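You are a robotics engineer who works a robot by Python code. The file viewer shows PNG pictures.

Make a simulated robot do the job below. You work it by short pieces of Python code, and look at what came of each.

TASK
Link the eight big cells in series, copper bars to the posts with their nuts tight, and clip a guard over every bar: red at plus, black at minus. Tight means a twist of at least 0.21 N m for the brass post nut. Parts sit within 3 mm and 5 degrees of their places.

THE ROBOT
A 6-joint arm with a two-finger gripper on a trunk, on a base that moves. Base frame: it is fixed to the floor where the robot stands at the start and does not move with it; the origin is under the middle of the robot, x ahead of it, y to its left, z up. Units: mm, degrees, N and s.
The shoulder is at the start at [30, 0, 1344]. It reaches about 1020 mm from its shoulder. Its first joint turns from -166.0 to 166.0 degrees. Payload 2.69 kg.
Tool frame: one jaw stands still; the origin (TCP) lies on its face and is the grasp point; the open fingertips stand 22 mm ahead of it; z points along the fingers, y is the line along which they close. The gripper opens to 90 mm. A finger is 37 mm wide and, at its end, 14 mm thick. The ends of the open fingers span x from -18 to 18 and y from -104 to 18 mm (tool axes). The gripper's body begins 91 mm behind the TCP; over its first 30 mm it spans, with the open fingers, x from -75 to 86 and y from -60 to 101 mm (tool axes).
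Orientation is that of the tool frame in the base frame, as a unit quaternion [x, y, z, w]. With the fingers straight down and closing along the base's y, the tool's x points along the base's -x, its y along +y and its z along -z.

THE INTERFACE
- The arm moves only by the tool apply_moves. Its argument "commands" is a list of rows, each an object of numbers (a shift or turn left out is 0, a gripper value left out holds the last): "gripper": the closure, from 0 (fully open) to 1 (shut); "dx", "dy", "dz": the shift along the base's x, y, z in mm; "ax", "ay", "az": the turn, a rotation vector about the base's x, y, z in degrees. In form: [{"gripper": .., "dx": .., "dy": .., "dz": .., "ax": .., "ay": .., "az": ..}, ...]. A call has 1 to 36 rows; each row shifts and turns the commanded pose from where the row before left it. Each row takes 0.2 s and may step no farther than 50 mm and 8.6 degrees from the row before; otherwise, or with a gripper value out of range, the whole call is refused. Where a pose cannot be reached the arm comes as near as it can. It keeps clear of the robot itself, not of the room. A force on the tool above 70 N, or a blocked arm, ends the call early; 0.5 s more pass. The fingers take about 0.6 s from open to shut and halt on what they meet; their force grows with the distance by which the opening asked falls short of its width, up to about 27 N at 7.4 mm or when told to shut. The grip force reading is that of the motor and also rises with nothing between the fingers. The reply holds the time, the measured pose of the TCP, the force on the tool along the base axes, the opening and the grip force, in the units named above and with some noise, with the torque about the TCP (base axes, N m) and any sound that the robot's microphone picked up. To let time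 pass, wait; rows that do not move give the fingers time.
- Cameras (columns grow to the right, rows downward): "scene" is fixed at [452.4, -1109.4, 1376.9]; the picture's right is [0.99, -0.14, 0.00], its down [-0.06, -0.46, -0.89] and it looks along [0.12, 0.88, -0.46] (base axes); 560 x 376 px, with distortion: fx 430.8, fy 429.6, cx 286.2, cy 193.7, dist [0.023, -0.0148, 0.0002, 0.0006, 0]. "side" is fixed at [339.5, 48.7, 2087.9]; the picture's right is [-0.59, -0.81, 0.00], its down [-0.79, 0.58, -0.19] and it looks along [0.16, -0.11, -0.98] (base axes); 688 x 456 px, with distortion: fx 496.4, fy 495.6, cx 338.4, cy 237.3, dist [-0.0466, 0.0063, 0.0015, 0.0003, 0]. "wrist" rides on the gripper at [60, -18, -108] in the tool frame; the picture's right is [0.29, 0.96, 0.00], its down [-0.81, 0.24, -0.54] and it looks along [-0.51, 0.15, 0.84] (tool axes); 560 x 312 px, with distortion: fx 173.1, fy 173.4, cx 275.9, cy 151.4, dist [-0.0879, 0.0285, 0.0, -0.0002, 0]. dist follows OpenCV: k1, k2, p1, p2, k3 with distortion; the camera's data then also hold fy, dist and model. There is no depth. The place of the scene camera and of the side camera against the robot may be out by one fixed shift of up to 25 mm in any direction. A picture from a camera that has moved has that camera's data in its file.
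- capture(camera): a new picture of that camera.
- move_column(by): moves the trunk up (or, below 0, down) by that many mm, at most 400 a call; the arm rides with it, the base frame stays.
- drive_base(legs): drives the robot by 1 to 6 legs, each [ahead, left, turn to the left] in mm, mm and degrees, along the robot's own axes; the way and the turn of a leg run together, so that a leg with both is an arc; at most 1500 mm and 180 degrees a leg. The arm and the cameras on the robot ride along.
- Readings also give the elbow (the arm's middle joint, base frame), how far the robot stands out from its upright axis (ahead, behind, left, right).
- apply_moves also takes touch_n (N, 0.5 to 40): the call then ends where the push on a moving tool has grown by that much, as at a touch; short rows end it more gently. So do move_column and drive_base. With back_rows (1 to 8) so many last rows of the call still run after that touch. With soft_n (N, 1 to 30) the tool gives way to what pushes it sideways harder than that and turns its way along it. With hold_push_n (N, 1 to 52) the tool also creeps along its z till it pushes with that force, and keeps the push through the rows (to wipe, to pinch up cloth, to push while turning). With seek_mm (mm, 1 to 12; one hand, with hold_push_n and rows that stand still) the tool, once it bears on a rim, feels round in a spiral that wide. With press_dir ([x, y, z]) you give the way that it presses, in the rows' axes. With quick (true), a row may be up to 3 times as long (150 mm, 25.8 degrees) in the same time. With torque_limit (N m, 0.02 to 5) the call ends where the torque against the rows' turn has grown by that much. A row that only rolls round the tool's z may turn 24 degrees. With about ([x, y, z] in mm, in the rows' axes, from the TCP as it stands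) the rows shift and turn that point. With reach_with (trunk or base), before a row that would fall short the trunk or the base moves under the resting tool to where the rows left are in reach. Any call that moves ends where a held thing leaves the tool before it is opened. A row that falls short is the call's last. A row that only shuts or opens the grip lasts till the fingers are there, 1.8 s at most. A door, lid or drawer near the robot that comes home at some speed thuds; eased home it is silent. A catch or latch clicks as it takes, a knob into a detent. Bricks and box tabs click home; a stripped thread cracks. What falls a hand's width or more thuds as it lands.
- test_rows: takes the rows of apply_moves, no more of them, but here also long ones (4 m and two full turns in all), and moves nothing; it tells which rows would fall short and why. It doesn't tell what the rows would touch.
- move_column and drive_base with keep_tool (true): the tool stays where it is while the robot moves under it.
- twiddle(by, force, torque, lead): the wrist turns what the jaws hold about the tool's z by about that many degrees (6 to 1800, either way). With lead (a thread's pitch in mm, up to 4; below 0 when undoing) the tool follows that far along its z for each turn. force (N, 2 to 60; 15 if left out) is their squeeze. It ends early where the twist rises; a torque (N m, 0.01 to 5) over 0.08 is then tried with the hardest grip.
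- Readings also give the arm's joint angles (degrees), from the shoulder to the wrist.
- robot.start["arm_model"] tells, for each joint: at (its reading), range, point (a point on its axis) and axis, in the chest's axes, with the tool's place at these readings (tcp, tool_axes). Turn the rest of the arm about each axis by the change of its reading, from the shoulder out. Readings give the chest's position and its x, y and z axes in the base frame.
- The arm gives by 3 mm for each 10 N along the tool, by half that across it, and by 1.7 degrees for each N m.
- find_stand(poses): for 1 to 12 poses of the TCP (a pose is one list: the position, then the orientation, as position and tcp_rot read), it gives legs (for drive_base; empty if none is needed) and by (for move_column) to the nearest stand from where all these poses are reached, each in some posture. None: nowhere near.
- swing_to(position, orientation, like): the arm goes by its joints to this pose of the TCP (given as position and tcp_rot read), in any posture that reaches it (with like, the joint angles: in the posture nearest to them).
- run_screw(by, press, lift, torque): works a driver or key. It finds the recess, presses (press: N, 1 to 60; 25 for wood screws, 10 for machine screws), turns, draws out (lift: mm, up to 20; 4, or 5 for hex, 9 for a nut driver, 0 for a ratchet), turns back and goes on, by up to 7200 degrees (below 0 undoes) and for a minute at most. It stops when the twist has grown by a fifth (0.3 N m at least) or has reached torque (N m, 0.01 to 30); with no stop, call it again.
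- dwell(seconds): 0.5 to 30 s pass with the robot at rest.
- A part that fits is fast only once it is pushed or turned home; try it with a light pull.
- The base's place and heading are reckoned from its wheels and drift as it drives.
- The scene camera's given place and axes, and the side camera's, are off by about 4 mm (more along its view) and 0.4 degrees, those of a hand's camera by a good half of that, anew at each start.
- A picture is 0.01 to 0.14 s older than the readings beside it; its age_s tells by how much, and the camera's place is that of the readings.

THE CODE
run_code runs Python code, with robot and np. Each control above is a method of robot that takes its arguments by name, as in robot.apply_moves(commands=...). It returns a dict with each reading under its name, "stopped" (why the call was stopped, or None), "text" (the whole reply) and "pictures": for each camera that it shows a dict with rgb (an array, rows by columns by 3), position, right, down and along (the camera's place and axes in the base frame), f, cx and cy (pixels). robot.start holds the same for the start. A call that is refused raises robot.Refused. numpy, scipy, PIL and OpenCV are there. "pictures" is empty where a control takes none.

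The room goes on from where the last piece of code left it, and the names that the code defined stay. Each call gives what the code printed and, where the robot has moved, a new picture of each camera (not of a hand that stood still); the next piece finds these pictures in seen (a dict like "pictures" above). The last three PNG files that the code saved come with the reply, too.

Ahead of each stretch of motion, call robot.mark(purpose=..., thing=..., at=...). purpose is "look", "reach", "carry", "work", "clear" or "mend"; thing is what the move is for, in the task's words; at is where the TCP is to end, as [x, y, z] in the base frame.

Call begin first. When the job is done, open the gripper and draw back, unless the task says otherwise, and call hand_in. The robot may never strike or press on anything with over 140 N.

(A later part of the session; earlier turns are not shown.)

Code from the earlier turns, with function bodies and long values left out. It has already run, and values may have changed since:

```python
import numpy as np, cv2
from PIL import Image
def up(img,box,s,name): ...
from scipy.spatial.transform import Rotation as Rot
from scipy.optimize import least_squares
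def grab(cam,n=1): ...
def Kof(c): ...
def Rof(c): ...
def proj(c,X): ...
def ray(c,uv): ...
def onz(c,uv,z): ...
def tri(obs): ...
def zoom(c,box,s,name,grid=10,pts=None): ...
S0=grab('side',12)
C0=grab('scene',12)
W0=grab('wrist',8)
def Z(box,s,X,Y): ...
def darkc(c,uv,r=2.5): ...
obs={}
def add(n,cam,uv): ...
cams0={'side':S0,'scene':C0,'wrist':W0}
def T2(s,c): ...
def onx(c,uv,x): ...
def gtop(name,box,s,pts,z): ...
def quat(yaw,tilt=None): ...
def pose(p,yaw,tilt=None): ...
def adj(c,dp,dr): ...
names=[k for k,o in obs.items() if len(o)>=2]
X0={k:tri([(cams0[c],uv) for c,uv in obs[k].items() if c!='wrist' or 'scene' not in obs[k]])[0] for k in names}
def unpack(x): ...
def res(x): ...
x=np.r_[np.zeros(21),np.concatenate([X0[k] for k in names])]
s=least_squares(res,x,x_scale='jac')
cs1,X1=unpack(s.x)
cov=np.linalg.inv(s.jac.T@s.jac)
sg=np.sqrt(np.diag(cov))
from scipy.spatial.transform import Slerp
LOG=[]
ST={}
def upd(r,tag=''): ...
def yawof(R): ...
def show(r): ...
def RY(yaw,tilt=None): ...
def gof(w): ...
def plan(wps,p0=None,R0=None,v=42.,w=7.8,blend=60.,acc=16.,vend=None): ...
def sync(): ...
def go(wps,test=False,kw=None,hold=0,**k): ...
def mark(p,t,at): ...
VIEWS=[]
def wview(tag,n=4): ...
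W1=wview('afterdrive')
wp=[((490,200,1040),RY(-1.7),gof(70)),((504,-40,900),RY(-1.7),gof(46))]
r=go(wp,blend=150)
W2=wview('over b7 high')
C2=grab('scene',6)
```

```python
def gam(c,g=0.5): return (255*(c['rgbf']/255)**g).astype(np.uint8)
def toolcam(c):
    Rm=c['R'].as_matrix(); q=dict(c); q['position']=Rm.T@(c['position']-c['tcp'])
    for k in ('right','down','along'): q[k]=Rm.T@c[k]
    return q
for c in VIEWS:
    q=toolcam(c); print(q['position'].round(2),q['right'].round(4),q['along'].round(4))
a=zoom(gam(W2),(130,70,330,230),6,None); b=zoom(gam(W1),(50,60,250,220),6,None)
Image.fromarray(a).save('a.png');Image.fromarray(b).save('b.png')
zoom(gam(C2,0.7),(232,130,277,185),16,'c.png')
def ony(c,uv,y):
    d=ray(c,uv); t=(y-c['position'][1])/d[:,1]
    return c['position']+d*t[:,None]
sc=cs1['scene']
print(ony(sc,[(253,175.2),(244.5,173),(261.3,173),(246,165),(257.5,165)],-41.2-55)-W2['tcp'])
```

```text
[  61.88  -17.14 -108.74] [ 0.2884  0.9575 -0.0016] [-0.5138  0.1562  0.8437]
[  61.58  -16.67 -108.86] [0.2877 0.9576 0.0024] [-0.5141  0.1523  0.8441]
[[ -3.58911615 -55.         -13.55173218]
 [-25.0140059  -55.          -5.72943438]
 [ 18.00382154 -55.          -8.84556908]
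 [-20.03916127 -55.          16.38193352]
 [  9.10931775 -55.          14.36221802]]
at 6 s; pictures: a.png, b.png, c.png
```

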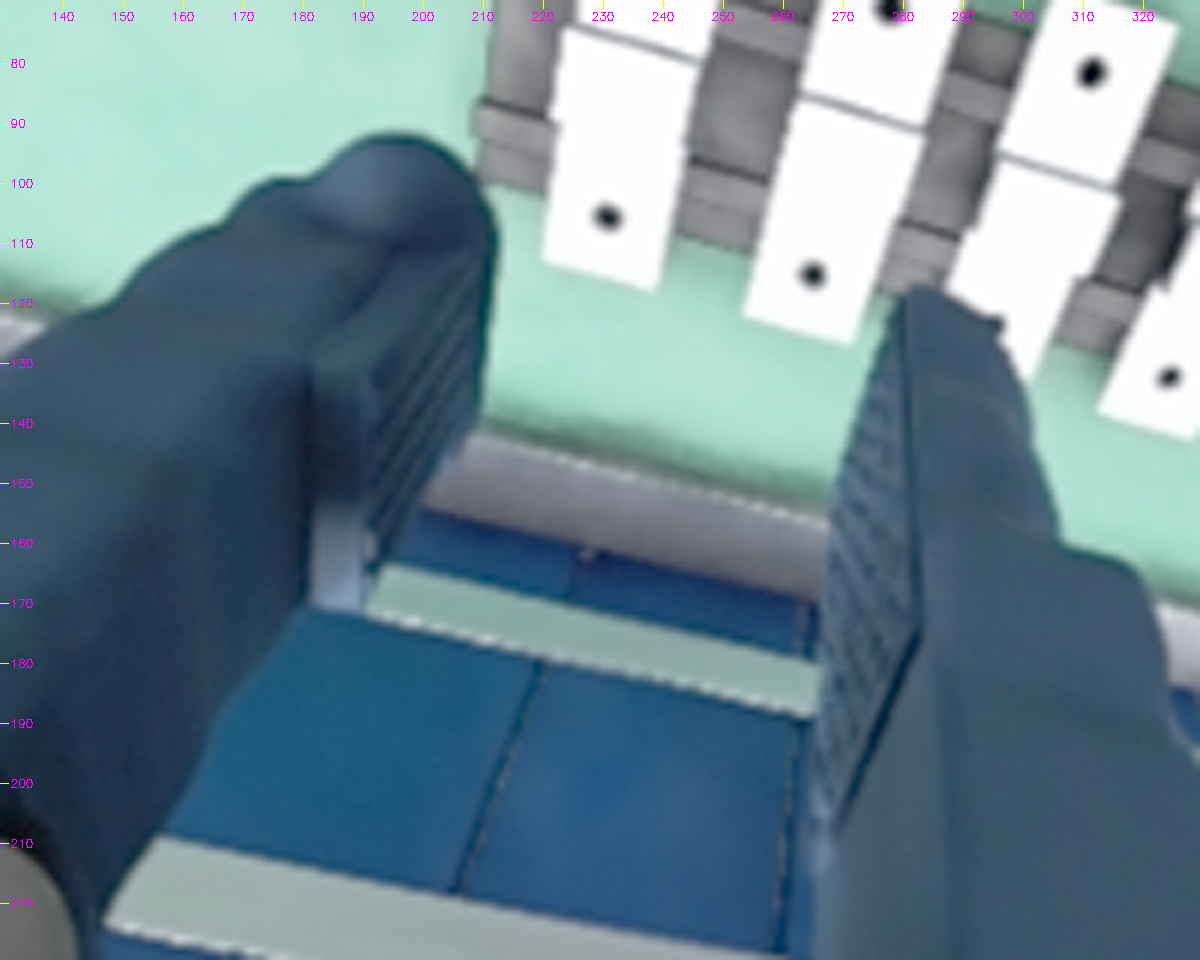

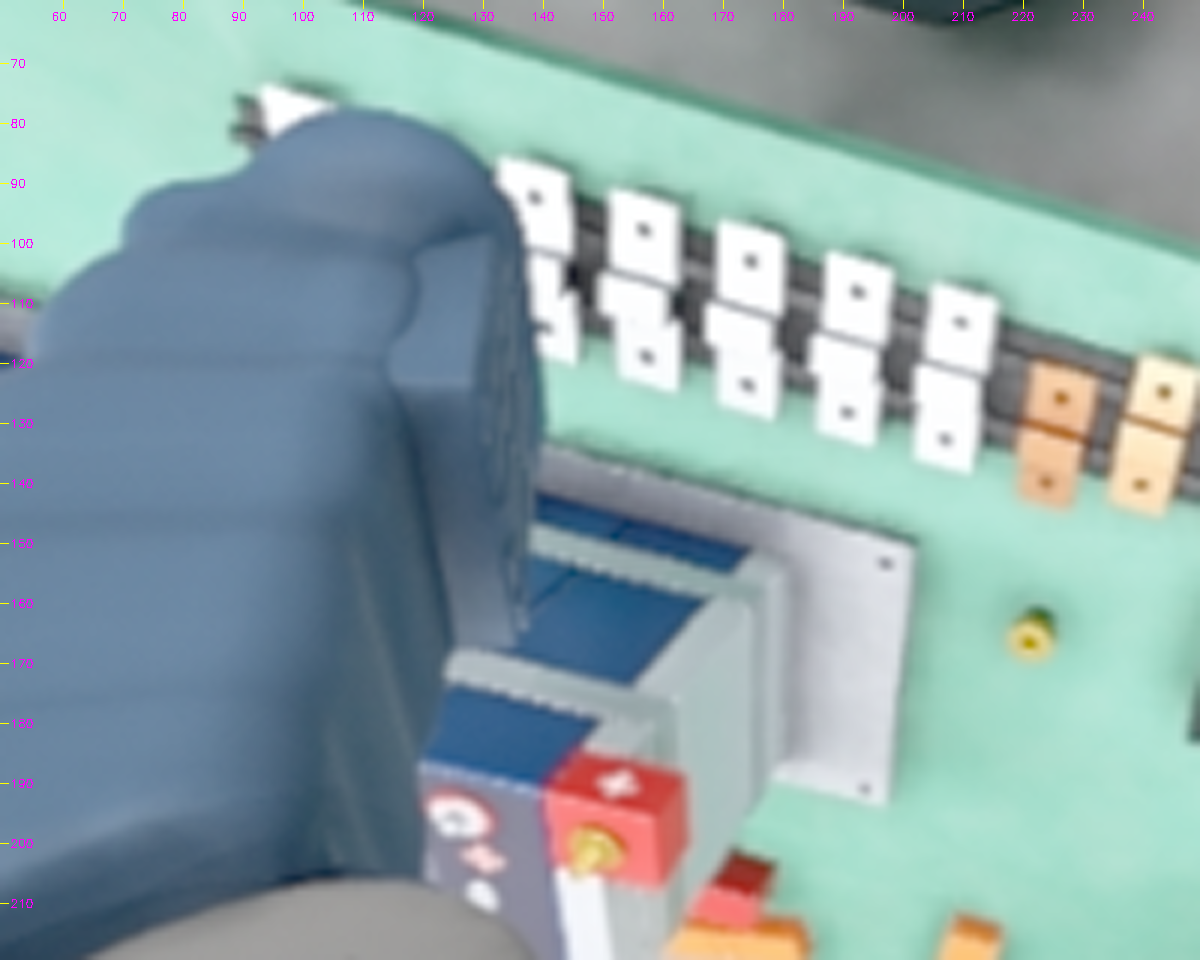

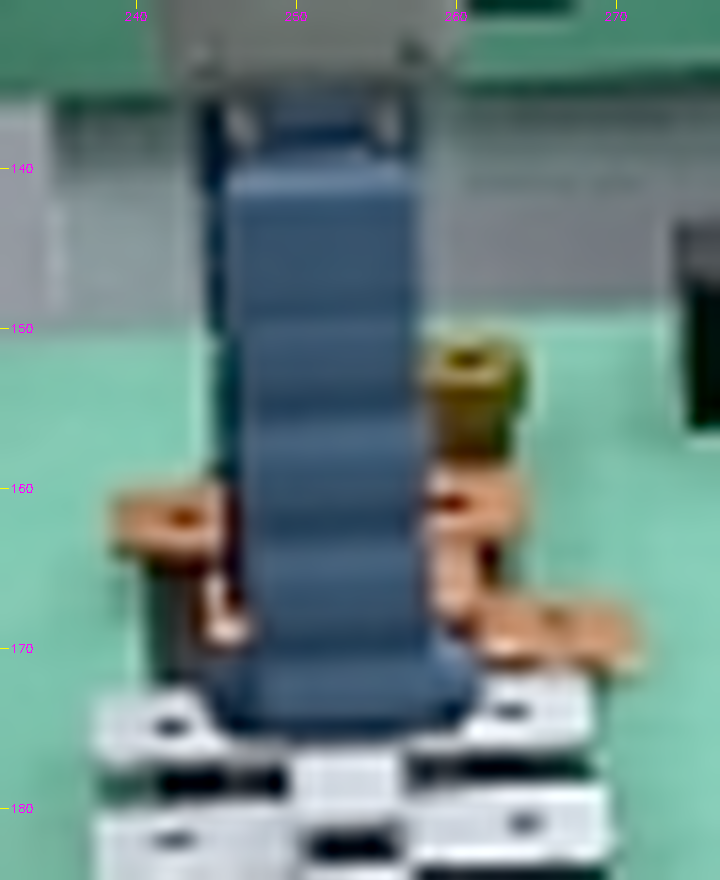

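```python
WT=toolcam(W2); WT['position']=np.array([60.,-18,-108])
def cone(uvs):
    d=ray(WT,uvs); a=np.linalg.lstsq(d,np.ones(len(d)),rcond=None)[0]; n=np.linalg.norm(a)
    return a/n,np.arccos(1/n),(np.arccos(d@a/n)-np.arccos(1/n))*173
for w,box,pts in [(46,(130,70),[(318,172),(340,150),(370,135),(400,132),(430,138),(460,158),(483,188)]),(90,(50,60),[(250,168),(280,135),(320,113),(365,107),(410,114),(455,136),(495,172)])]:
    ax,al,rs=cone([Z(box,6,*p) for p in pts]); print(w,ax.round(3),np.degrees(al),rs.round(2))
    for x in (8,10,12,14,16):
        t=(x-60)/ax[0]; print('   ',(WT['position']+t*ax).round(1),'r',round(t*np.sin(al),1))
print('pad corners')
for w,box,pts in [(46,(130,70),[(365,368),(312,350),(480,255),(365,610),(312,608)]),(90,(50,60),[(468,385),(390,378),(495,237),(520,645),(450,645)])]:
    for p in pts: print(w,p,[onx(WT,Z(box,6,*p),x)[0].round(1) for x in (12,14,16,-14)])
print('fixed')
for p in [(905,287),(920,630),(835,825),(985,318),(1060,545),(1140,570),(935,385),(1025,415)]:
    print(p,[onx(WT,Z((130,70),6,*p),x)[0].round(1) for x in (12,14,16,18,-14)])
print('pivot',[onx(WT,(88,240),x)[0].round(1) for x in (16,20,24)])
zoom(gam(C0,0.7),(98,5,138,55),18,'a.png')
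```

```text
46 [-0.383 -0.318  0.867] 4.291579596230178 [ 0.1  -0.12 -0.05  0.01  0.13 -0.05 -0.02]
    [  8.  -61.2   9.7] r 10.2
    [ 10.  -59.5   5.2] r 9.8
    [ 12.  -57.8   0.7] r 9.4
    [ 14.  -56.2  -3.8] r 9.0
    [ 16.  -54.5  -8.4] r 8.6
90 [-0.36  -0.607  0.709] 4.032970292751332 [ 0.19 -0.27 -0.07  0.09  0.15 -0.05 -0.05]
    [   8.  -105.7   -5.6] r 10.2
    [  10.  -102.4   -9.5] r 9.8
    [ 12.  -99.  -13.4] r 9.4
    [ 14.  -95.6 -17.4] r 9.0
    [ 16.  -92.2 -21.3] r 8.6
pad corners
46 (365, 368) [array([ 12. , -48.8, -30.5]), array([ 14. , -47.5, -33.7]), array([ 16. , -46.2, -36.9]), array([-14. , -65.5,  11.6])]
46 (312, 350) [array([ 12. , -53.6, -29.8]), array([ 14. , -52.1, -33. ]), array([ 16. , -50.6, -36.3]), array([-14. , -72.9,  12.6])]
46 (480, 255) [array([ 12. , -48.2,  -2.5]), array([ 14. , -47. ,  -6.9]), array([ 16. , -45.7, -11.3]), array([-14. , -64.6,  54.6])]
46 (365, 610) [array([ 12. , -37.3, -58.3]), array([ 14. , -36.4, -60.4]), array([ 16. , -35.6, -62.5]), array([-14. , -47.7, -31.4])]
46 (312, 608) [array([ 12. , -40.2, -59.2]), array([ 14. , -39.2, -61.2]), array([ 16. , -38.3, -63.3]), array([-14. , -52.2, -32.8])]
90 (468, 385) [array([ 12. , -74.8, -37.9]), array([ 14. , -72.5, -40.8]), array([ 16. , -70.1, -43.8]), array([ -14. , -105.6,    0.1])]
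90 (390, 378) [array([ 12. , -79.4, -39.5]), array([ 14. , -76.8, -42.4]), array([ 16. , -74.3, -45.2]), array([ -14. , -112.6,   -2.4])]
90 (495, 237) [array([ 12. , -90.3, -12.5]), array([ 14. , -87.3, -16.5]), array([ 16. , -84.3, -20.4]), array([ -14. , -129.5,   39.3])]
90 (520, 645) [array([ 12. , -54.6, -62.5]), array([ 14. , -53.1, -64.4]), array([ 16. , -51.5, -66.3]), array([-14. , -74.4, -37.9])]
90 (450, 645) [array([ 12. , -57.7, -63.7]), array([ 14. , -56.1, -65.6]), array([ 16. , -54.4, -67.4]), array([-14. , -79.2, -39.8])]
fixed
(905, 287) [array([12. , -0.1, 23.1]), array([14. , -0.9, 17.6]), array([16. , -1.6, 12.2]), array([18. , -2.4,  6.7]), array([-14. ,   9.5,  94.1])]
(920, 630) [array([ 12. ,  -0.4, -47.3]), array([ 14. ,  -1.1, -49.8]), array([ 16. ,  -1.9, -52.3]), array([ 18. ,  -2.6, -54.9]), array([-14. ,   9.1, -14.4])]
(835, 825) [array([ 12. ,  -6.3, -67.2]), array([ 14. ,  -6.8, -68.9]), array([ 16. ,  -7.3, -70.6]), array([ 18. ,  -7.8, -72.3]), array([-14. ,  -0. , -45.1])]
(985, 318) [array([12. , 10.9, 20.2]), array([14. ,  9.7, 14.9]), array([16. ,  8.5,  9.5]), array([18. ,  7.3,  4.2]), array([-14. ,  26.6,  89.6])]
(1060, 545) [array([ 12. ,  13.7, -30.5]), array([ 14. ,  12.3, -33.7]), array([ 16. ,  11. , -36.9]), array([ 18. ,   9.7, -40.2]), array([-14. ,  30.8,  11.5])]
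(1140, 570) [array([ 12. ,  21.5, -31.3]), array([ 14. ,  19.9, -34.5]), array([ 16. ,  18.2, -37.7]), array([ 18. ,  16.6, -40.9]), array([-14. ,  43. ,  10.3])]
(935, 385) [array([12. ,  2.8, -4.3]), array([14. ,  1.9, -8.6]), array([ 16. ,   1.1, -12.9]), array([ 18. ,   0.2, -17.2]), array([-14. ,  14.1,  51.9])]
(1025, 415) [array([12. , 13.3, -5.6]), array([14. , 12. , -9.9]), array([ 16. ,  10.7, -14.1]), array([ 18. ,   9.4, -18.4]), array([-14. ,  30.3,  49.9])]
pivot [array([ 16. , -46.2, -89.3]), array([ 20. , -43.6, -91. ]), array([ 24. , -41.1, -92.7])]
at 6 s; pictures: a.png
```

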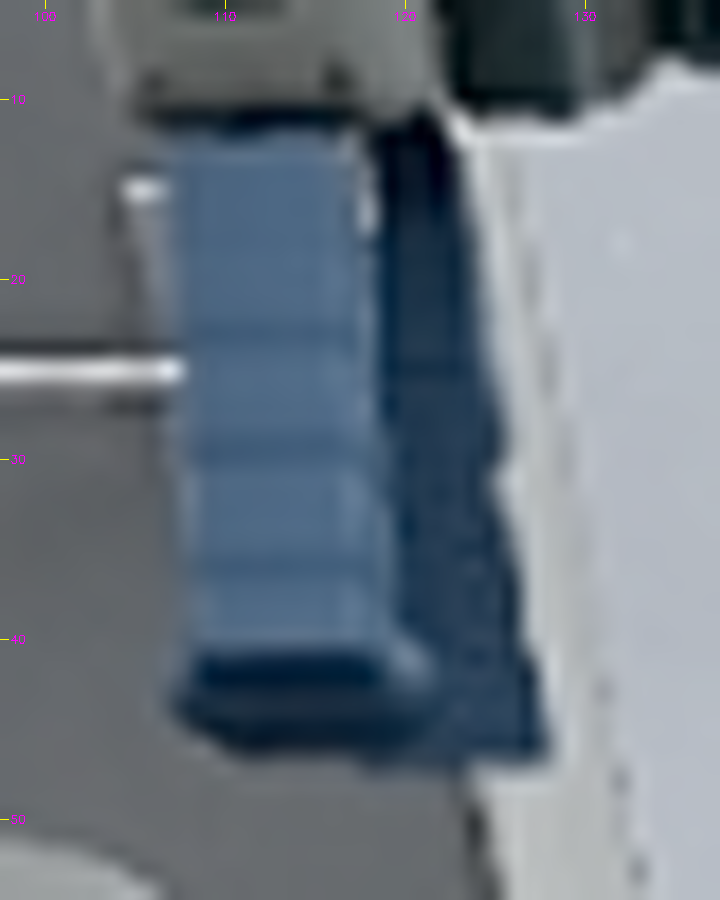

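```python
CAM_T=np.array([60.,-18,-108]); 
_r=np.array([0.2879,0.9576,0.]); _a=np.array([-0.5138,0.1545,0.8439]); _a-=_r*(_r@_a); _a/=np.linalg.norm(_a); _r/=np.linalg.norm(_r)
CAM_R=np.array([_r,np.cross(_a,_r),_a])
def lin(c): return (c['rgbf']/255.)**2.2
def holec(c,uv,r,it=5):
    g=lin(c).mean(2); uv=np.array(uv,float)
    for k in range(it):
        x0,y0=int(round(uv[0])),int(round(uv[1])); R=int(r+3)
        yy,xx=np.mgrid[y0-R:y0+R+1,x0-R:x0+R+1]
        p=g[np.clip(yy,0,g.shape[0]-1),np.clip(xx,0,g.shape[1]-1)]; d=np.hypot(xx-uv[0],yy-uv[1])
        bg=np.median(p[(d>r-0.5)&(d<r+0.8)])
        w=np.clip(1-p/bg-0.08,0,0.8)*np.clip(r+0.5-d,0,1)
        uv=np.array([(w*xx).sum(),(w*yy).sum()])/w.sum()
    return uv,w.sum()/0.8
OB=[]  # (view, name, uv, sigma)
S0['tag']='side';C0['tag']='scene'
for k in names:
    for cn in ('side','scene'):
        if cn in obs[k]: OB.append((cams0[cn],k,obs[k][cn],0.12 if (cn=='side' and k[0] in 'bcn') else 0.25))
for k in ['b7n','b7f','b6n','b6f','b5n','b4n','b4f','b3n','b3f','b2n','b2f','b1n','b1f','c2n','c1n','c1f','p1n']:
    u0=proj(W2,X1[k])[0]+[0.3,1]; uv,a=holec(W2,u0,4.3 if k[:2] in('b7','b6','b5','b4') else 3.2); OB.append((W2,k,uv,0.15 if k[0]=='b' else 0.3)); print(k,uv.round(2),(uv-u0).round(1),a.round(1))
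for k in ['b5n','b4n','b4f','b3n','b3f','b2n','b2f','b1n','b1f','c2n','c2f','c1n','c1f','p1n','p1f']:
    u0=proj(W1,X1[k])[0]; uv,a=holec(W1,u0,2.8); OB.append((W1,k,uv,0.2 if k[0]=='b' else 0.3)); print(k,uv.round(2),(uv-u0).round(1),a.round(1))
zoom(W2,(200,30,490,220),5,'a.png',pts=[o[2] for o in OB if o[0] is W2])
zoom(W1,(110,70,290,230),7,'b.png',pts=[o[2] for o in OB if o[0] is W1])
```

```text
b7n [239.58  58.41] [0.4 1.2] 36.3
b7f [230.85 105.78] [0.3 0.7] 24.8
b6n [277.97  70.75] [0.3 0.7] 35.2
b6f [264.98 115.38] [0.  0.5] 23.4
b5n [311.57  81.72] [0.  0.9] 30.6
b4n [343.66  93.08] [-0.2  0.7] 28.4
b4f [324.4  132.48] [-0.2  0.3] 18.1
b3n [373.09 103.66] [-0.4  0.5] 22.2
b3f [351.42 140.51] [-0.2  0.2] 16.6
b2n [399.83 113.57] [-0.7  0.3] 20.6
b2f [376.29 148.01] [-0.5  0.1] 15.4
b1n [424.28 122.68] [-0.7  0.1] 18.1
b1f [398.95 154.98] [-0.7 -0.1] 12.8
c2n [437.06 143.22] [-0.8 -0.2] 14.0
c1n [466.85 141.15] [-1.  -0.1] 14.0
c1f [442.45 165.14] [-1.1 -0.2] 11.1
p1n [362.98 186.47] [-0.3 -0.4] 10.2
b5n [138.43  92.58] [0.5 1. ] 6.2
b4n [156.9   97.92] [0.7 0.9] 5.6
b4f [157.31 118.99] [0.4 0.8] 5.7
b3n [174.74 103.04] [0.5 0.9] 5.8
b3f [174.12 123.78] [0.5 0.9] 5.3
b2n [192.52 108.16] [0.5 0.8] 5.9
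b2f [190.8  128.27] [0.5 0.8] 4.7
b1n [209.68 113.25] [0.3 0.8] 4.5
b1f [207.08 132.8 ] [0.3 0.6] 4.4
c2n [226.38 126.03] [0.1 0.9] 5.2
c2f [223.96 139.87] [0.1 0.5] 4.0
c1n [243.55 124.98] [0. 1.] 6.6
c1f [239.66 140.33] [0.2 0.8] 4.7
p1n [197.12 153.45] [0.3 0.6] 3.8
p1f [192.75 192.83] [-0.7  2. ] 1.7
at 6 s; pictures: a.png, b.png
```

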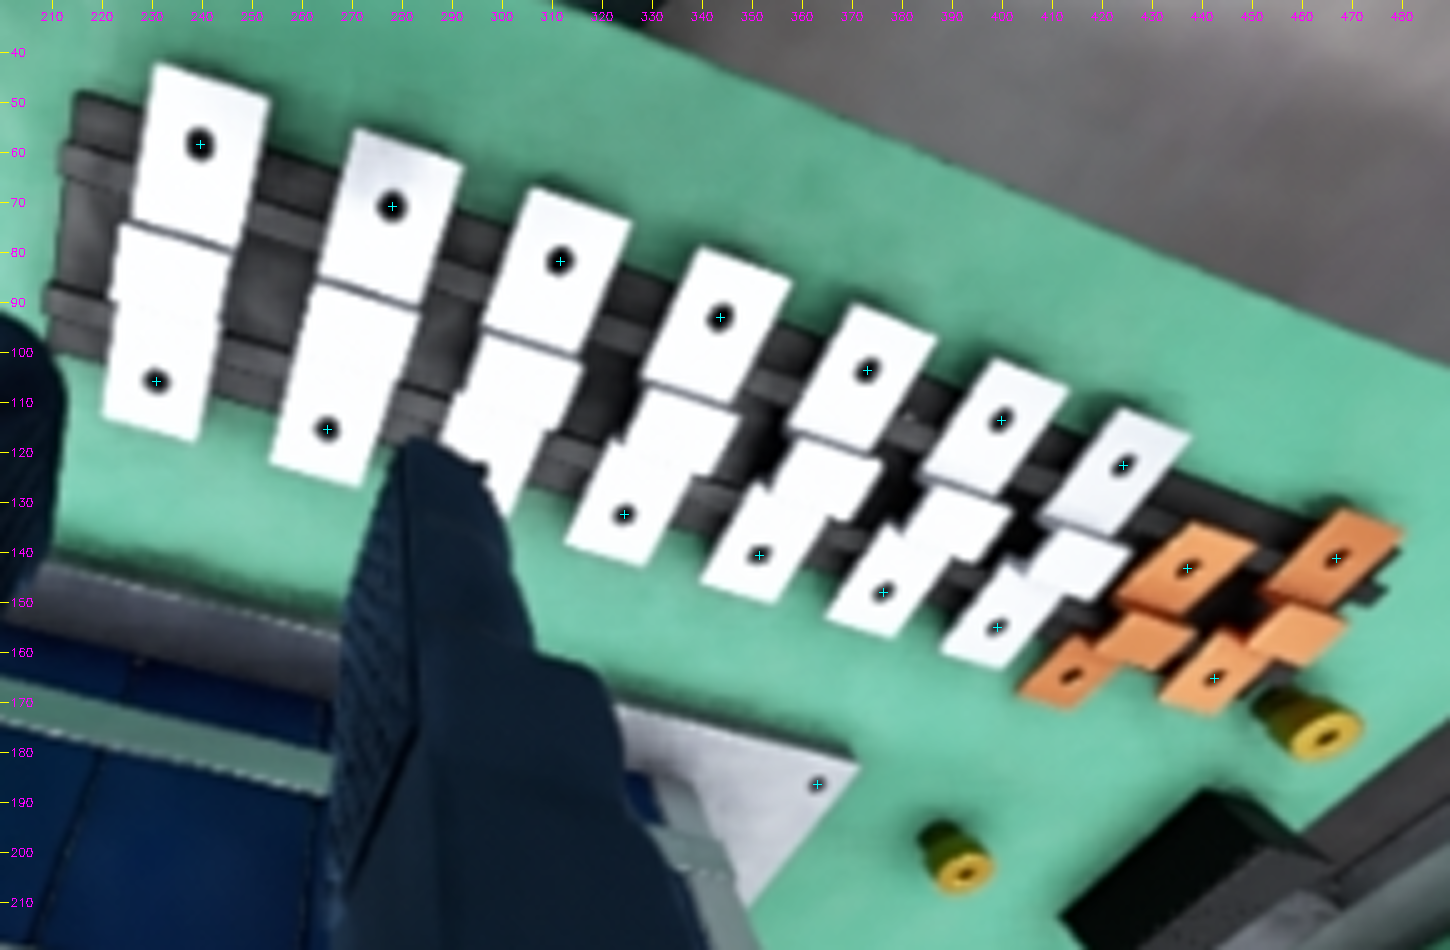

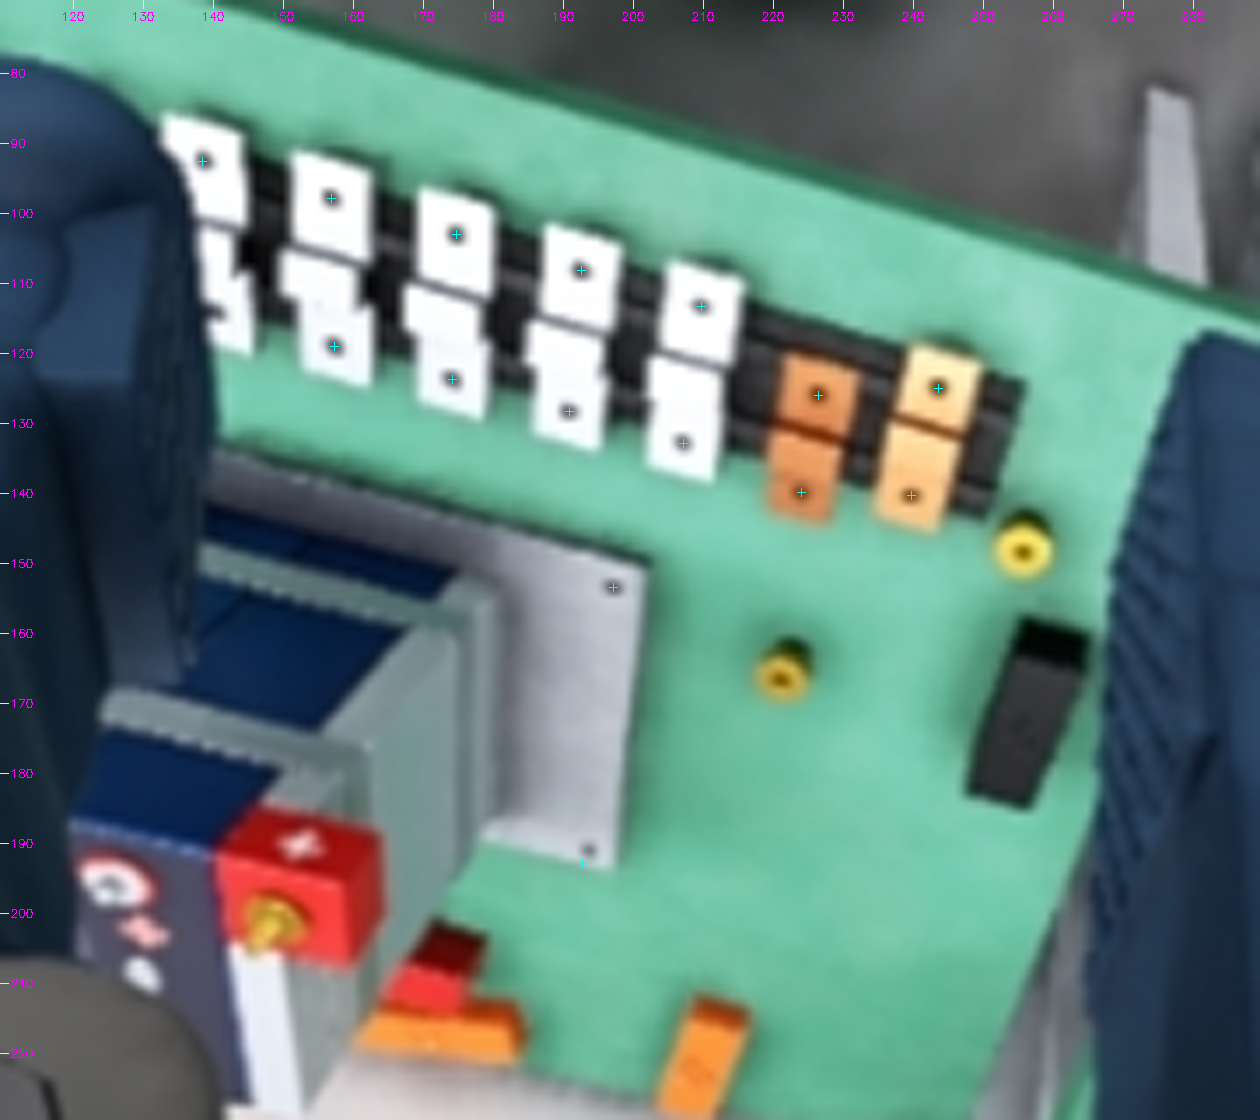

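```python
OB=[o for o in OB if not (o[0] is W1 and o[1]=='p1f')]
for k,p in {'p1f':(588,850),'n1':(1023,551),'n2':(781,679),'t1n':(115,882),'PR':(274,918)}.items(): OB.append((W1,k,Z((110,70),7,*p),0.3))
for k,p in {'n1':(1325,738),'n2':(966,874),'c2f':(1072,676)}.items(): OB.append((W2,k,Z((200,30),5,*p),0.3))
def fproj(pos,R,c,X):
    Y=(np.atleast_2d(X)-pos)@R.T; x=Y[:,0]/Y[:,2]; y=Y[:,1]/Y[:,2]; r2=x*x+y*y; k1,k2,p1,p2,k3=c['dist']
    f=1+k1*r2+k2*r2*r2+k3*r2**3
    return np.c_[c['f']*(x*f+2*p1*x*y+p2*(r2+2*x*x))+c['cx'], c['fy']*(y*f+p1*(r2+2*y*y)+2*p2*x*y)+c['cy']]
def rv(v): return Rot.from_rotvec(v).as_matrix()
CAL={'mp':np.zeros(3),'mr':np.zeros(3)}
def toolpose(c):
    Rt=Rof(c).T@CAM_R
    return c['position']-Rt@CAM_T,Rt
def wcal(c,mp=None,mr=None):
    mp=CAL['mp'] if mp is None else mp; mr=CAL['mr'] if mr is None else mr
    p,Rt=toolpose(c); R=CAM_R@rv(mr).T@Rt.T
    q=dict(c); q['position']=p+Rt@(CAM_T+mp); q['right'],q['down'],q['along']=R; return q
XX=dict(X1)
def BA(extra=None,verbose=True,vs=0.25,va=0.0006):
    views=[]
    for o in OB:
        if not any(o[0] is v for v in views): views.append(o[0])
    wv=[v for v in views if v['tag'] not in('side','scene')]
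    nm=sorted({o[1] for o in OB}); idx={k:i for i,k in enumerate(nm)}
    data=[(v,np.array([idx[o[1]] for o in OB if o[0] is v]),np.array([o[2] for o in OB if o[0] is v]),np.array([o[3] for o in OB if o[0] is v]),Rof(v),toolpose(v)) for v in views]
    n0=21+6*len(wv)
    ti=[idx[k] for k in nm if k[0]=='t']; bi=[idx[k] for k in nm if k[0]=='b']
    def cams(x):
        out=[];j=0; Rm=CAM_R@rv(x[18:21]).T
        for v,ii,uv,sg,R,(p,Rt) in data:
            if v['tag']=='side': out.append((v['position']+x[:3]+x[3:6],R@rv(x[6:9]).T))
            elif v['tag']=='scene': out.append((v['position']+x[:3]+x[9:12],R@rv(x[12:15]).T))
            else:
                e=x[21+6*j:27+6*j]; j+=1
                out.append((p+Rt@(CAM_T+x[15:18])+e[:3],Rm@Rt.T@rv(e[3:]).T))
        return out
    def res(x):
        X=x[n0:].reshape(-1,3)
        r=[x[:3]/12,x[3:6]/3,x[6:9]/0.005,x[9:12]/3,x[12:15]/0.005,x[15:18]/1.7,x[18:21]/0.003,(x[21:n0].reshape(-1,6)/[vs,vs,vs,va,va,va]).ravel()]
        for (pos,R),(v,ii,uv,sg,_,_) in zip(cams(x),data): r.append(((fproj(pos,R,v,X[ii])-uv)/sg[:,None]).ravel())
        z=X[ti,2]; r.append((z-z.mean())/0.15); z=X[bi,2]; r.append((z-z.mean())/0.15)
        # the pack is a regular grid
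        tn=[k for k in nm if k[0]=='t']; A=np.array([[1,int(k[1]),k[2]=='f'] for k in tn],float); Pm=X[ti,:2]
        r.append(((Pm-A@np.linalg.lstsq(A,Pm,rcond=None)[0])/0.25).ravel())
        if extra: r.append(extra({k:X[i] for k,i in idx.items()},x))
        return np.concatenate(r)
    x=np.r_[np.zeros(n0),np.concatenate([XX[k] for k in nm])]
    s=least_squares(res,x,x_scale='jac',loss='soft_l1',f_scale=2.); x=s.x
    sg=np.sqrt(np.diag(np.linalg.inv(s.jac.T@s.jac)))
    X=x[n0:].reshape(-1,3)
    for k in nm: XX[k]=X[idx[k]].copy()
    CAL['mp']=x[15:18];CAL['mr']=x[18:21]
    CAL['side']=adj(S0,x[:3]+x[3:6],x[6:9]); CAL['scene']=adj(C0,x[:3]+x[9:12],x[12:15])
    print('cost',round(s.cost,1),'mount',x[15:18].round(2),sg[15:18].round(2),np.degrees(x[18:21]).round(2),'shift',x[:3].round(1))
    for (pos,R),(v,ii,uv,sgg,_,_) in zip(cams(x),data):
        e=fproj(pos,R,v,X[ii])-uv; print('  ',v['tag'],len(ii),'rms',np.sqrt((e**2).mean()).round(2),'max',np.abs(e).max().round(2))
    if verbose:
        for k in nm: print(k,XX[k].round(1),sg[n0+3*idx[k]:n0+3*idx[k]+3].round(1))
BA()
w2=wcal(W2); zb=XX['b7n'][2]
print('corners',onz(w2,[Z((200,30),5,*p) for p in [(155,62),(271,98),(196,442),(102,417)]],zb).round(1))
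for p,q in [((119,224),(314,937)),((235,251),(314,937))]: pass
sc=CAL['scene']; sd_=CAL['side']
print(tri([(w2,Z((200,30),5,119,224)),(sc,Z((225,135),11,316,1010))]))
print(tri([(w2,Z((200,30),5,110,300)),(sc,Z((225,135),11,408,1008))]))
print(tri([(w2,Z((200,30),5,235,252)),(sc,Z((225,135),11,314,937))]))
print('rack corner',tri([(w2,Z((200,30),5,76,91)),(sc,Z((225,135),11,208,1135))]))
print('rail',tri([(w2,Z((200,30),5,60,143)),(sc,Z((225,135),11,262,1085))]))
```

```text
cost 15.2 mount [-0.01 -0.19 -0.2 ] [1.68 1.69 1.69] [-0.03 -0.03  0.05] shift [ -1.3  10.7 -10.8]
   side 41 rms 0.06 max 0.19
   scene 40 rms 0.08 max 0.25
   over b7 high 20 rms 0.06 max 0.19
   afterdrive 19 rms 0.1 max 0.21
PB [ 663.5 -479.1  948.1] [2.  2.  1.9]
PR [682.9 143.7 946.1] [1.9 1.9 1.9]
b1f [552.9 226.1 739. ] [1.9 1.8 1.8]
b1n [480.9 228.2 739. ] [1.9 1.8 1.8]
b2f [551.1 171.2 739. ] [1.9 1.8 1.8]
b2n [479.3 173.4 739. ] [1.9 1.8 1.8]
b3f [549.5 116.  739. ] [1.9 1.8 1.8]
b3n [477.7 118.3 739. ] [1.9 1.8 1.8]
b4f [548.   61.2 739. ] [1.9 1.8 1.8]
b4n [476.   63.4 739. ] [1.8 1.8 1.8]
b5f [546.    6.2 739. ] [1.8 1.8 1.8]
b5n [474.1   8.4 739. ] [1.8 1.8 1.8]
b6f [544.7 -46.7 739. ] [1.8 1.8 1.8]
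b6n [472.9 -44.5 739. ] [1.8 1.7 1.8]
b7f [ 542.9 -103.8  739. ] [1.8 1.8 1.8]
b7n [ 470.8 -101.6  739. ] [1.8 1.8 1.8]
c1f [549.6 337.3 738.9] [2.  1.9 1.9]
c1n [489.8 339.  739.1] [2.  1.9 1.9]
c2f [568.8 284.  731.1] [2.  1.8 1.9]
c2n [509.8 285.5 738.2] [1.9 1.8 1.9]
n1 [559.3 396.2 749.5] [2.  1.9 1.9]
n2 [672.9 291.9 749.7] [2.  1.9 2. ]
p1f [845.7 191.3 740.6] [2.3 2.  3. ]
p1n [646.  197.7 740.2] [2.  1.9 2. ]
p8n [ 623.3 -531.1  740. ] [2. 2. 2.]
t1f [803.6  80.3 947.2] [1.9 1.9 1.9]
t1n [680.8  84.  947.2] [1.9 1.9 1.9]
t2f [801.4   8.4 947.2] [1.9 1.9 1.9]
t2n [678.7  12.1 947.2] [1.9 1.8 1.9]
t3f [799.2 -63.5 947.2] [1.9 1.9 1.9]
t3n [676.4 -59.9 947.2] [1.9 1.8 1.9]
t4f [ 797.  -135.4  947.2] [1.9 1.9 1.9]
t4n [ 674.2 -131.7  947.2] [1.9 1.8 1.9]
t5f [ 794.7 -207.3  947.2] [1.9 1.9 1.9]
t5n [ 671.9 -203.6  947.2] [1.9 1.8 1.9]
t6f [ 792.4 -279.2  947.2] [1.9 1.9 1.9]
t6n [ 669.8 -275.5  947.2] [1.9 1.9 1.9]
t7f [ 790.2 -351.1  947.2] [1.9 1.9 1.9]
t7n [ 667.5 -347.4  947.2] [1.9 1.9 1.9]
t8f [ 788.  -422.9  947.2] [2.  2.  1.9]
t8n [ 665.3 -419.3  947.2] [1.9 1.9 1.9]
corners [[ 453.5 -117.   739. ]
 [ 454.2  -84.4  739. ]
 [ 560.5  -88.1  739. ]
 [ 559.7 -119.8  739. ]]
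(array([ 495.15289505, -118.99062605,  749.13550307]), [array([ 0.05, -0.56]), array([ 0.28, -0.08])])
(array([ 517.51761951, -119.34757965,  747.88035082]), [array([ 0.04, -0.57]), array([ 0.29, -0.11])])
(array([495.8083193 , -85.30479431, 749.10117276]), [array([-0.05,  0.37]), array([-0.18,  0.05])])
rack corner (array([ 466.40315178, -140.25766371,  729.49526109]), [array([ 0.02, -0.24]), array([ 0.12, -0.02])])
rail (array([ 479.74341268, -139.6451914 ,  742.04882193]), [array([ 0.  , -0.03]), array([ 0.02, -0.  ])])
at 6 s; pictures: none, as the robot has not moved
```

```python
def csync(c=None):
    c=c or grab('wrist',1); p,Rt=toolpose(c); ST['cp']=p; ST['cR']=Rot.from_matrix(Rt); return c
def tp(c):
    p,Rt=toolpose(c); return 'tool %s yaw %.2f z %s  reading-cam %s'%(p.round(2),yawof(Rot.from_matrix(Rt)),Rt[:2,2].round(4),(ST['p']-p).round(1))
def barpose(k):
    a,b=XX[k+'n'],XX[k+'f']; d=b-a; return (a+b)/2,np.degrees(np.arctan2(d[1],d[0]))
def uy(yaw): return np.array([-np.sin(np.radians(yaw)),np.cos(np.radians(yaw)),0])
def ux(yaw): return np.array([np.cos(np.radians(yaw)),np.sin(np.radians(yaw)),0])
csync(W2); print(tp(W2))
c,yw=barpose('b7'); pg=c+17.7*uy(yw); pg[2]=785
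mark('reach','link bar',[pg[0],pg[1],755])
r=go([(pg+[0,0,40],RY(yw),gof(42)),(pg,RY(yw),gof(42))],blend=30)
W3=wview('pre b7'); print(pg,yw,tp(W3))
w=wcal(W3)
zoom(gam(W3,0.7),(150,10,400,200),5.5,'a.png',pts=proj(w,[XX[k] for k in XX if k[0]=='b']))
C3=grab('scene',6); zoom(gam(C3,0.7),(225,175,290,250),14,'b.png')
```

```text
tool [501.09 -40.11 903.35] yaw -1.50 z [0.0003 0.0016]  reading-cam [ 1.5 -1.1 -0.8]
t 7.9 p [508.0, -85.6, 783.7] yaw -1.95 zaxis [-0.006   0.0021] F [0.1, -1.0, 0.2] T [0.0, 0.01, 0.0] w 41.8 0.1 stop None ["joints allow a turn about the tool's z of: [170.0, -170.0]"]
   rows 6 err [ 0.6 -0.6 -1.3] [ 0.12  0.34 -0.12]
[507.40830074 -85.00863302 785.        ] -1.8242791955696118 tool [506.55 -84.77 784.28] yaw -1.75 z [-0.0043  0.0025]  reading-cam [ 1.4 -0.8 -0.6]
at 8 s; pictures: scene, wrist, side, a.png, b.png
```

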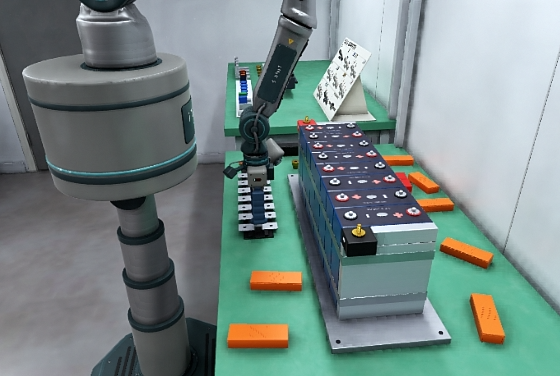

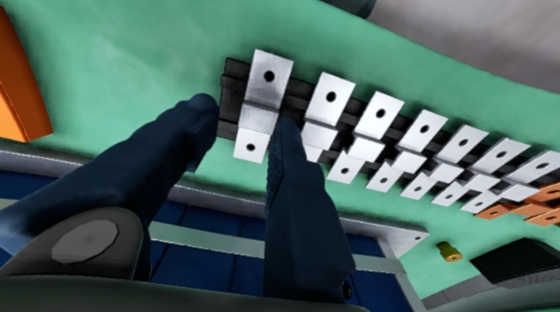

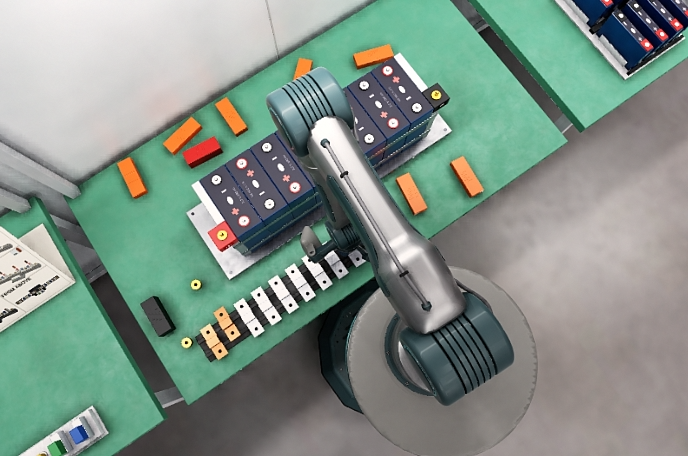

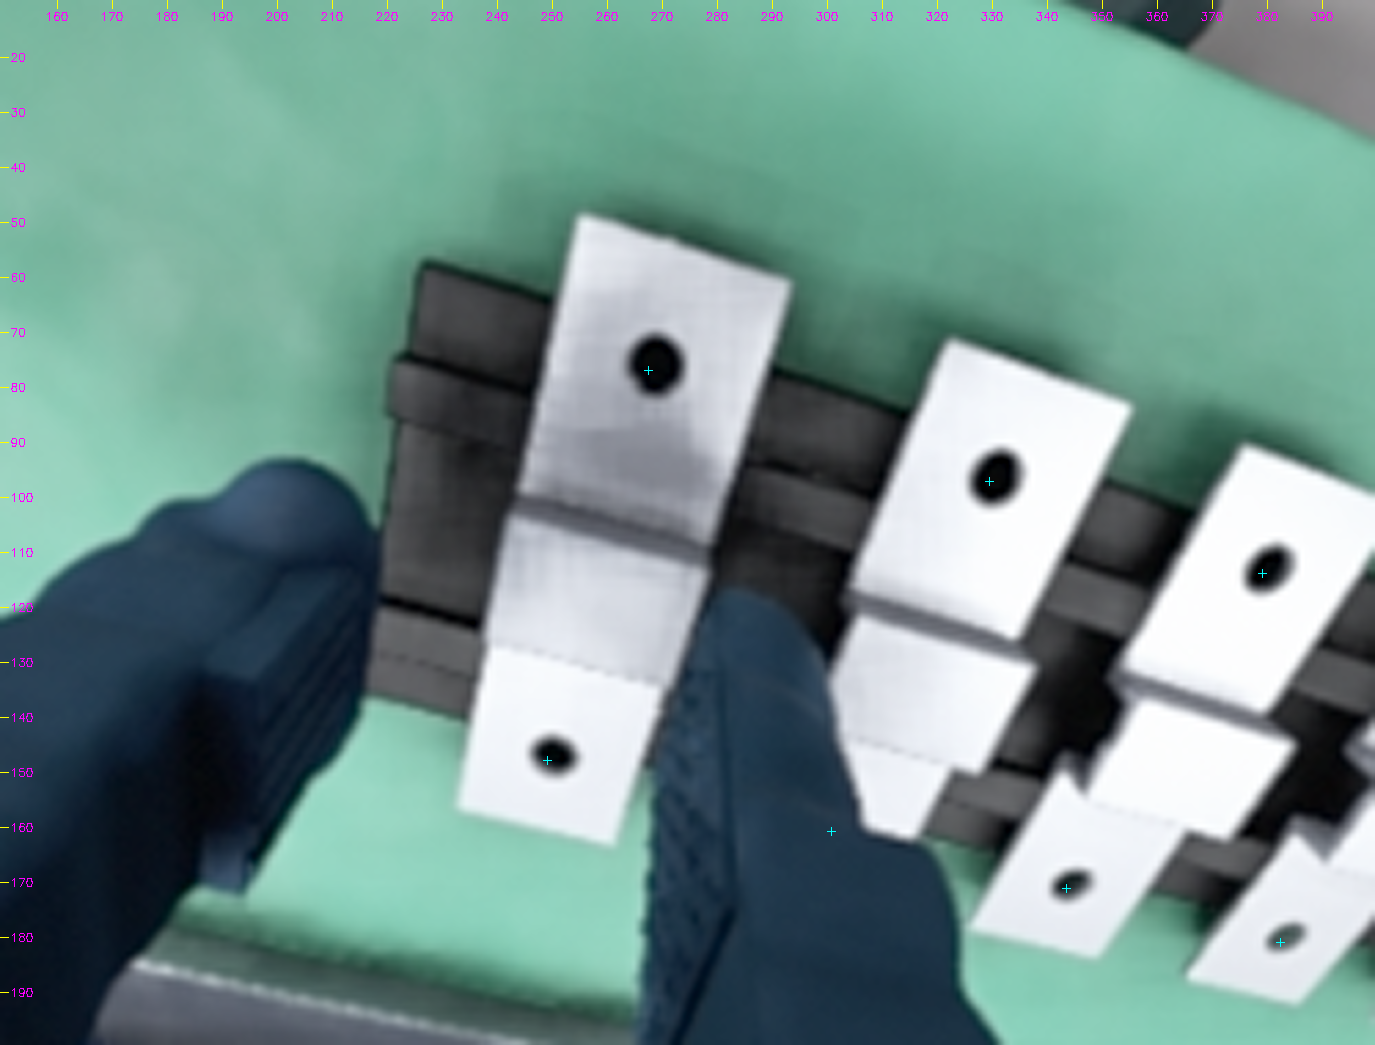

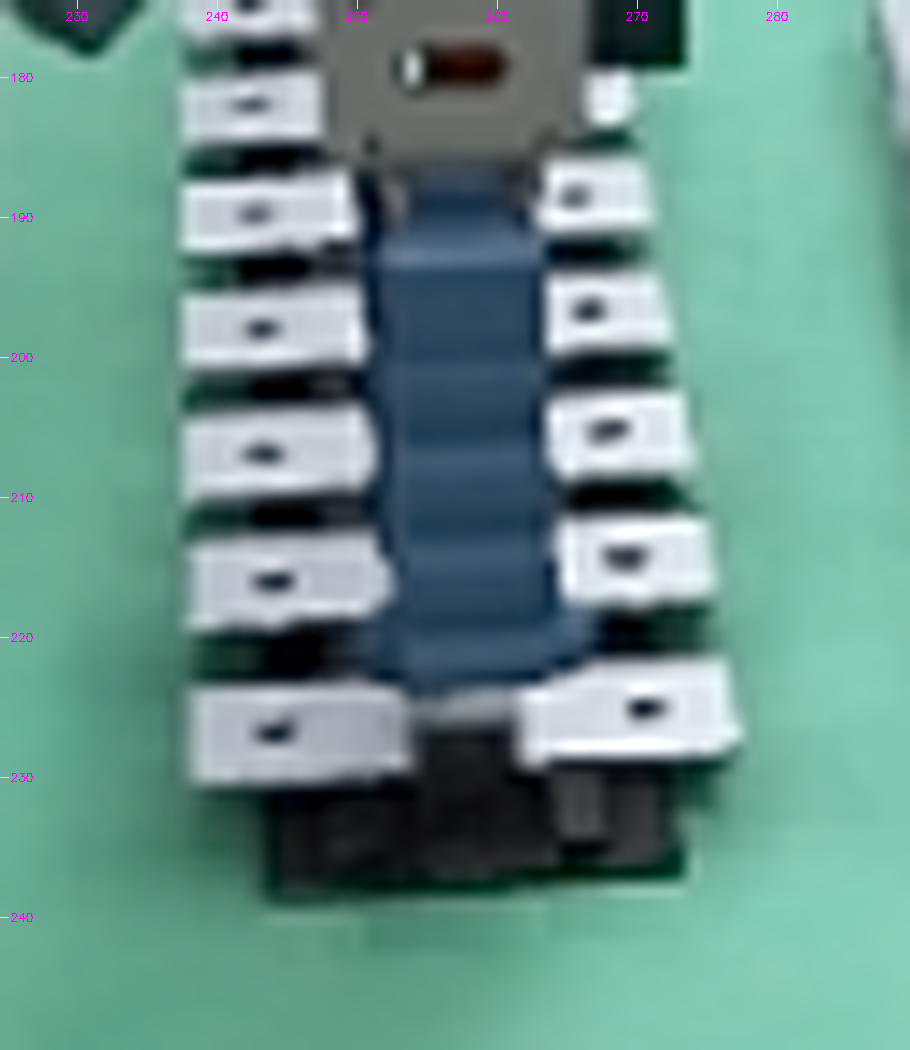

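```python
w=wcal(W3)
for k in ['b7n','b7f','b6n','b5n','b5f','b4n','b4f','b3n','b3f','b2n','b2f','b1n','b1f']:
    u0=proj(w,XX[k])[0]+[1.2,-0.8]; rr=6.8 if k in('b7n','b6n','b5n') else 5.5 if k[1] in '7654' else 4.3
    uv,a=holec(W3,u0,rr); OB.append((W3,k,uv,0.15 if k[1] in '7654' else 0.3)); print(k,uv.round(2),(uv-u0).round(1),a.round(1))
BA(verbose=False,vs=0.5,va=0.001)
def totool(c,X):
    p,Rt=toolpose(c); return (np.atleast_2d(X)-p)@Rt
w=wcal(W3); zb=XX['b7n'][2]; print(zb,XX['b7n'],XX['b7f'])
H=onz(w,[o[2] for o in OB if o[0] is W3 and o[1] in('b7n','b7f')],zb); print(totool(W3,H).round(2),np.linalg.norm(H[0]-H[1]))
bx=(150,10)
print('flange',totool(W3,onz(w,[Z(bx,5.5,*p) for p in [(580,212),(793,282),(613,846),(456,807),(948,337),(1134,405),(519,493),(712,549)]],zb)).round(1))
for dz in (8,10,12): print('hump',dz,totool(W3,onz(w,[Z(bx,5.5,*p) for p in [(507,514),(709,568),(664,688),(483,642),(856,615),(1037,663),(977,773)]],zb+dz)).round(1).tolist())
print('rail',totool(W3,onz(w,[Z(bx,5.5,*p) for p in [(392,361),(387,413),(383,606),(375,648)]],zb-3)).round(1))
```

```text
b7n [268.59  76.2 ] [-0.1  0.2] 111.0
b7f [250.31 146.94] [0. 0.] 58.1
b6n [330.6   96.39] [0.1 0.1] 92.8
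b5n [380.25 112.99] [-0.  0.] 71.7
b5f [344.37 170.41] [-0.2  0.2] 39.0
b4n [424.14 128.59] [ 0.1 -0.2] 56.8
b4f [383.35 179.95] [-0.1 -0. ] 31.0
b3n [462.86 142.15] [-0.1 -0. ] 40.0
b3f [417.44 188.47] [-0.2  0.1] 24.9
b2n [500.92 154.04] [ 0.1 -0.1] 37.9
b2f [448.47 196.18] [-0.3  0.2] 20.7
b1n [541.65 165.35] [0.1 0. ] 35.7
b1f [478.55 203.62] [-0.   0.1] 19.5
cost 19.3 mount [-0.04 -0.18 -0.23] [1.68 1.69 1.69] [-0.07  0.02  0.07] shift [ -1.7  11.5 -11.4]
   side 41 rms 0.06 max 0.19
   scene 40 rms 0.08 max 0.25
   over b7 high 20 rms 0.07 max 0.18
   afterdrive 19 rms 0.1 max 0.21
   pre b7 13 rms 0.05 max 0.12
739.0541499988344 [ 470.32827431 -101.02104959  739.05415   ] [ 542.12780354 -103.17254749  739.03312841]
[[ 35.86 -17.12  45.34]
 [-35.68 -16.96  45.03]] 71.5403905161142
flange [[ 53.  -32.9  45.4]
 [ 53.   -0.9  45.5]
 [-52.9  -1.2  45. ]
 [-52.6 -32.9  44.9]
 [ 52.9  24.   45.5]
 [ 52.8  56.2  45.6]
 [ 11.  -33.   45.2]
 [ 10.9  -0.3  45.3]]
hump 8 [[9.8, -33.3, 37.2], [10.3, -0.7, 37.3], [-12.3, -1.8, 37.2], [-12.6, -33.1, 37.1], [9.6, 24.7, 37.3], [10.5, 57.6, 37.4], [-12.5, 57.3, 37.3]]
hump 10 [[10.5, -33.1, 35.2], [11.0, -1.0, 35.3], [-11.3, -2.1, 35.2], [-11.6, -32.9, 35.1], [10.3, 24.1, 35.3], [11.2, 56.6, 35.4], [-11.5, 56.3, 35.3]]
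hump 12 [[11.2, -32.9, 33.2], [11.7, -1.2, 33.3], [-10.3, -2.3, 33.2], [-10.6, -32.7, 33.1], [11.0, 23.5, 33.3], [11.9, 55.6, 33.4], [-10.5, 55.2, 33.3]]
rail [[ 24.9 -56.5  48.2]
 [ 16.9 -56.1  48.2]
 [-16.2 -52.5  48. ]
 [-24.7 -52.9  48. ]]
at 8 s; pictures: none, as the robot has not moved
```

```python
def rowsto(d,step,g=None):
    d=np.array(d,float); n=max(1,int(np.ceil(np.linalg.norm(d)/step))); g=ST['g'] if g is None else g
    return [dict(gripper=float(g),dx=float(d[0]/n),dy=float(d[1]/n),dz=float(d[2]/n)) for i in range(n)]
def am(rows,tag='',**kw):
    r=upd(robot.apply_moves(commands=rows,**kw),tag); 
    if 'gripper' in rows[-1]: ST['g']=rows[-1]['gripper']
    show(r); csync(); print('   cam tool',ST['cp'].round(2),'yaw %.2f'%yawof(ST['cR']),ST['cR'].as_matrix()[:2,2].round(4)); return r
csync(W3)
rows=rowsto([0,0.9,-10],5)+rowsto([0,0,-14],5)+rowsto([0,0,-13],1.3)
mark('reach','link bar',[506.5,-84,751])
r=am(rows,touch_n=2.5)
W4=wview('down b7'); print(tp(W4))
zoom(gam(W4,0.7),(150,10,400,200),5.5,'a.png',pts=proj(wcal(W4),[XX[k] for k in XX if k[0]=='b']))
C4=grab('scene',6); zoom(gam(C4,0.7),(225,185,290,250),14,'b.png')
```

```text
t 9.7 p [509.8, -85.0, 767.4] yaw -1.95 zaxis [-0.004   0.0001] F [0.3, -0.4, 0.5] T [0.02, -0.06, -0.01] w 41.8 0.1 stop stopped in row 6: the force on the tool changed by as much as was asked; the commanded pose now lies on the row's line, as far along as the tool got ["joints allow a turn about the tool's z of: [170.0, -170.0]", "stopped in row 6: the force on the tool changed by as much as was asked; the commanded pose now lies on the row's line, as far along as the tool got"]
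   cam tool [505.96 -84.07 768.37] yaw -1.73 [-0.0043  0.0015]
tool [505.96 -84.07 768.37] yaw -1.73 z [-0.0043  0.0015]  reading-cam [ 3.8 -0.9 -1. ]
at 10 s; pictures: scene, wrist, side, a.png, b.png
```

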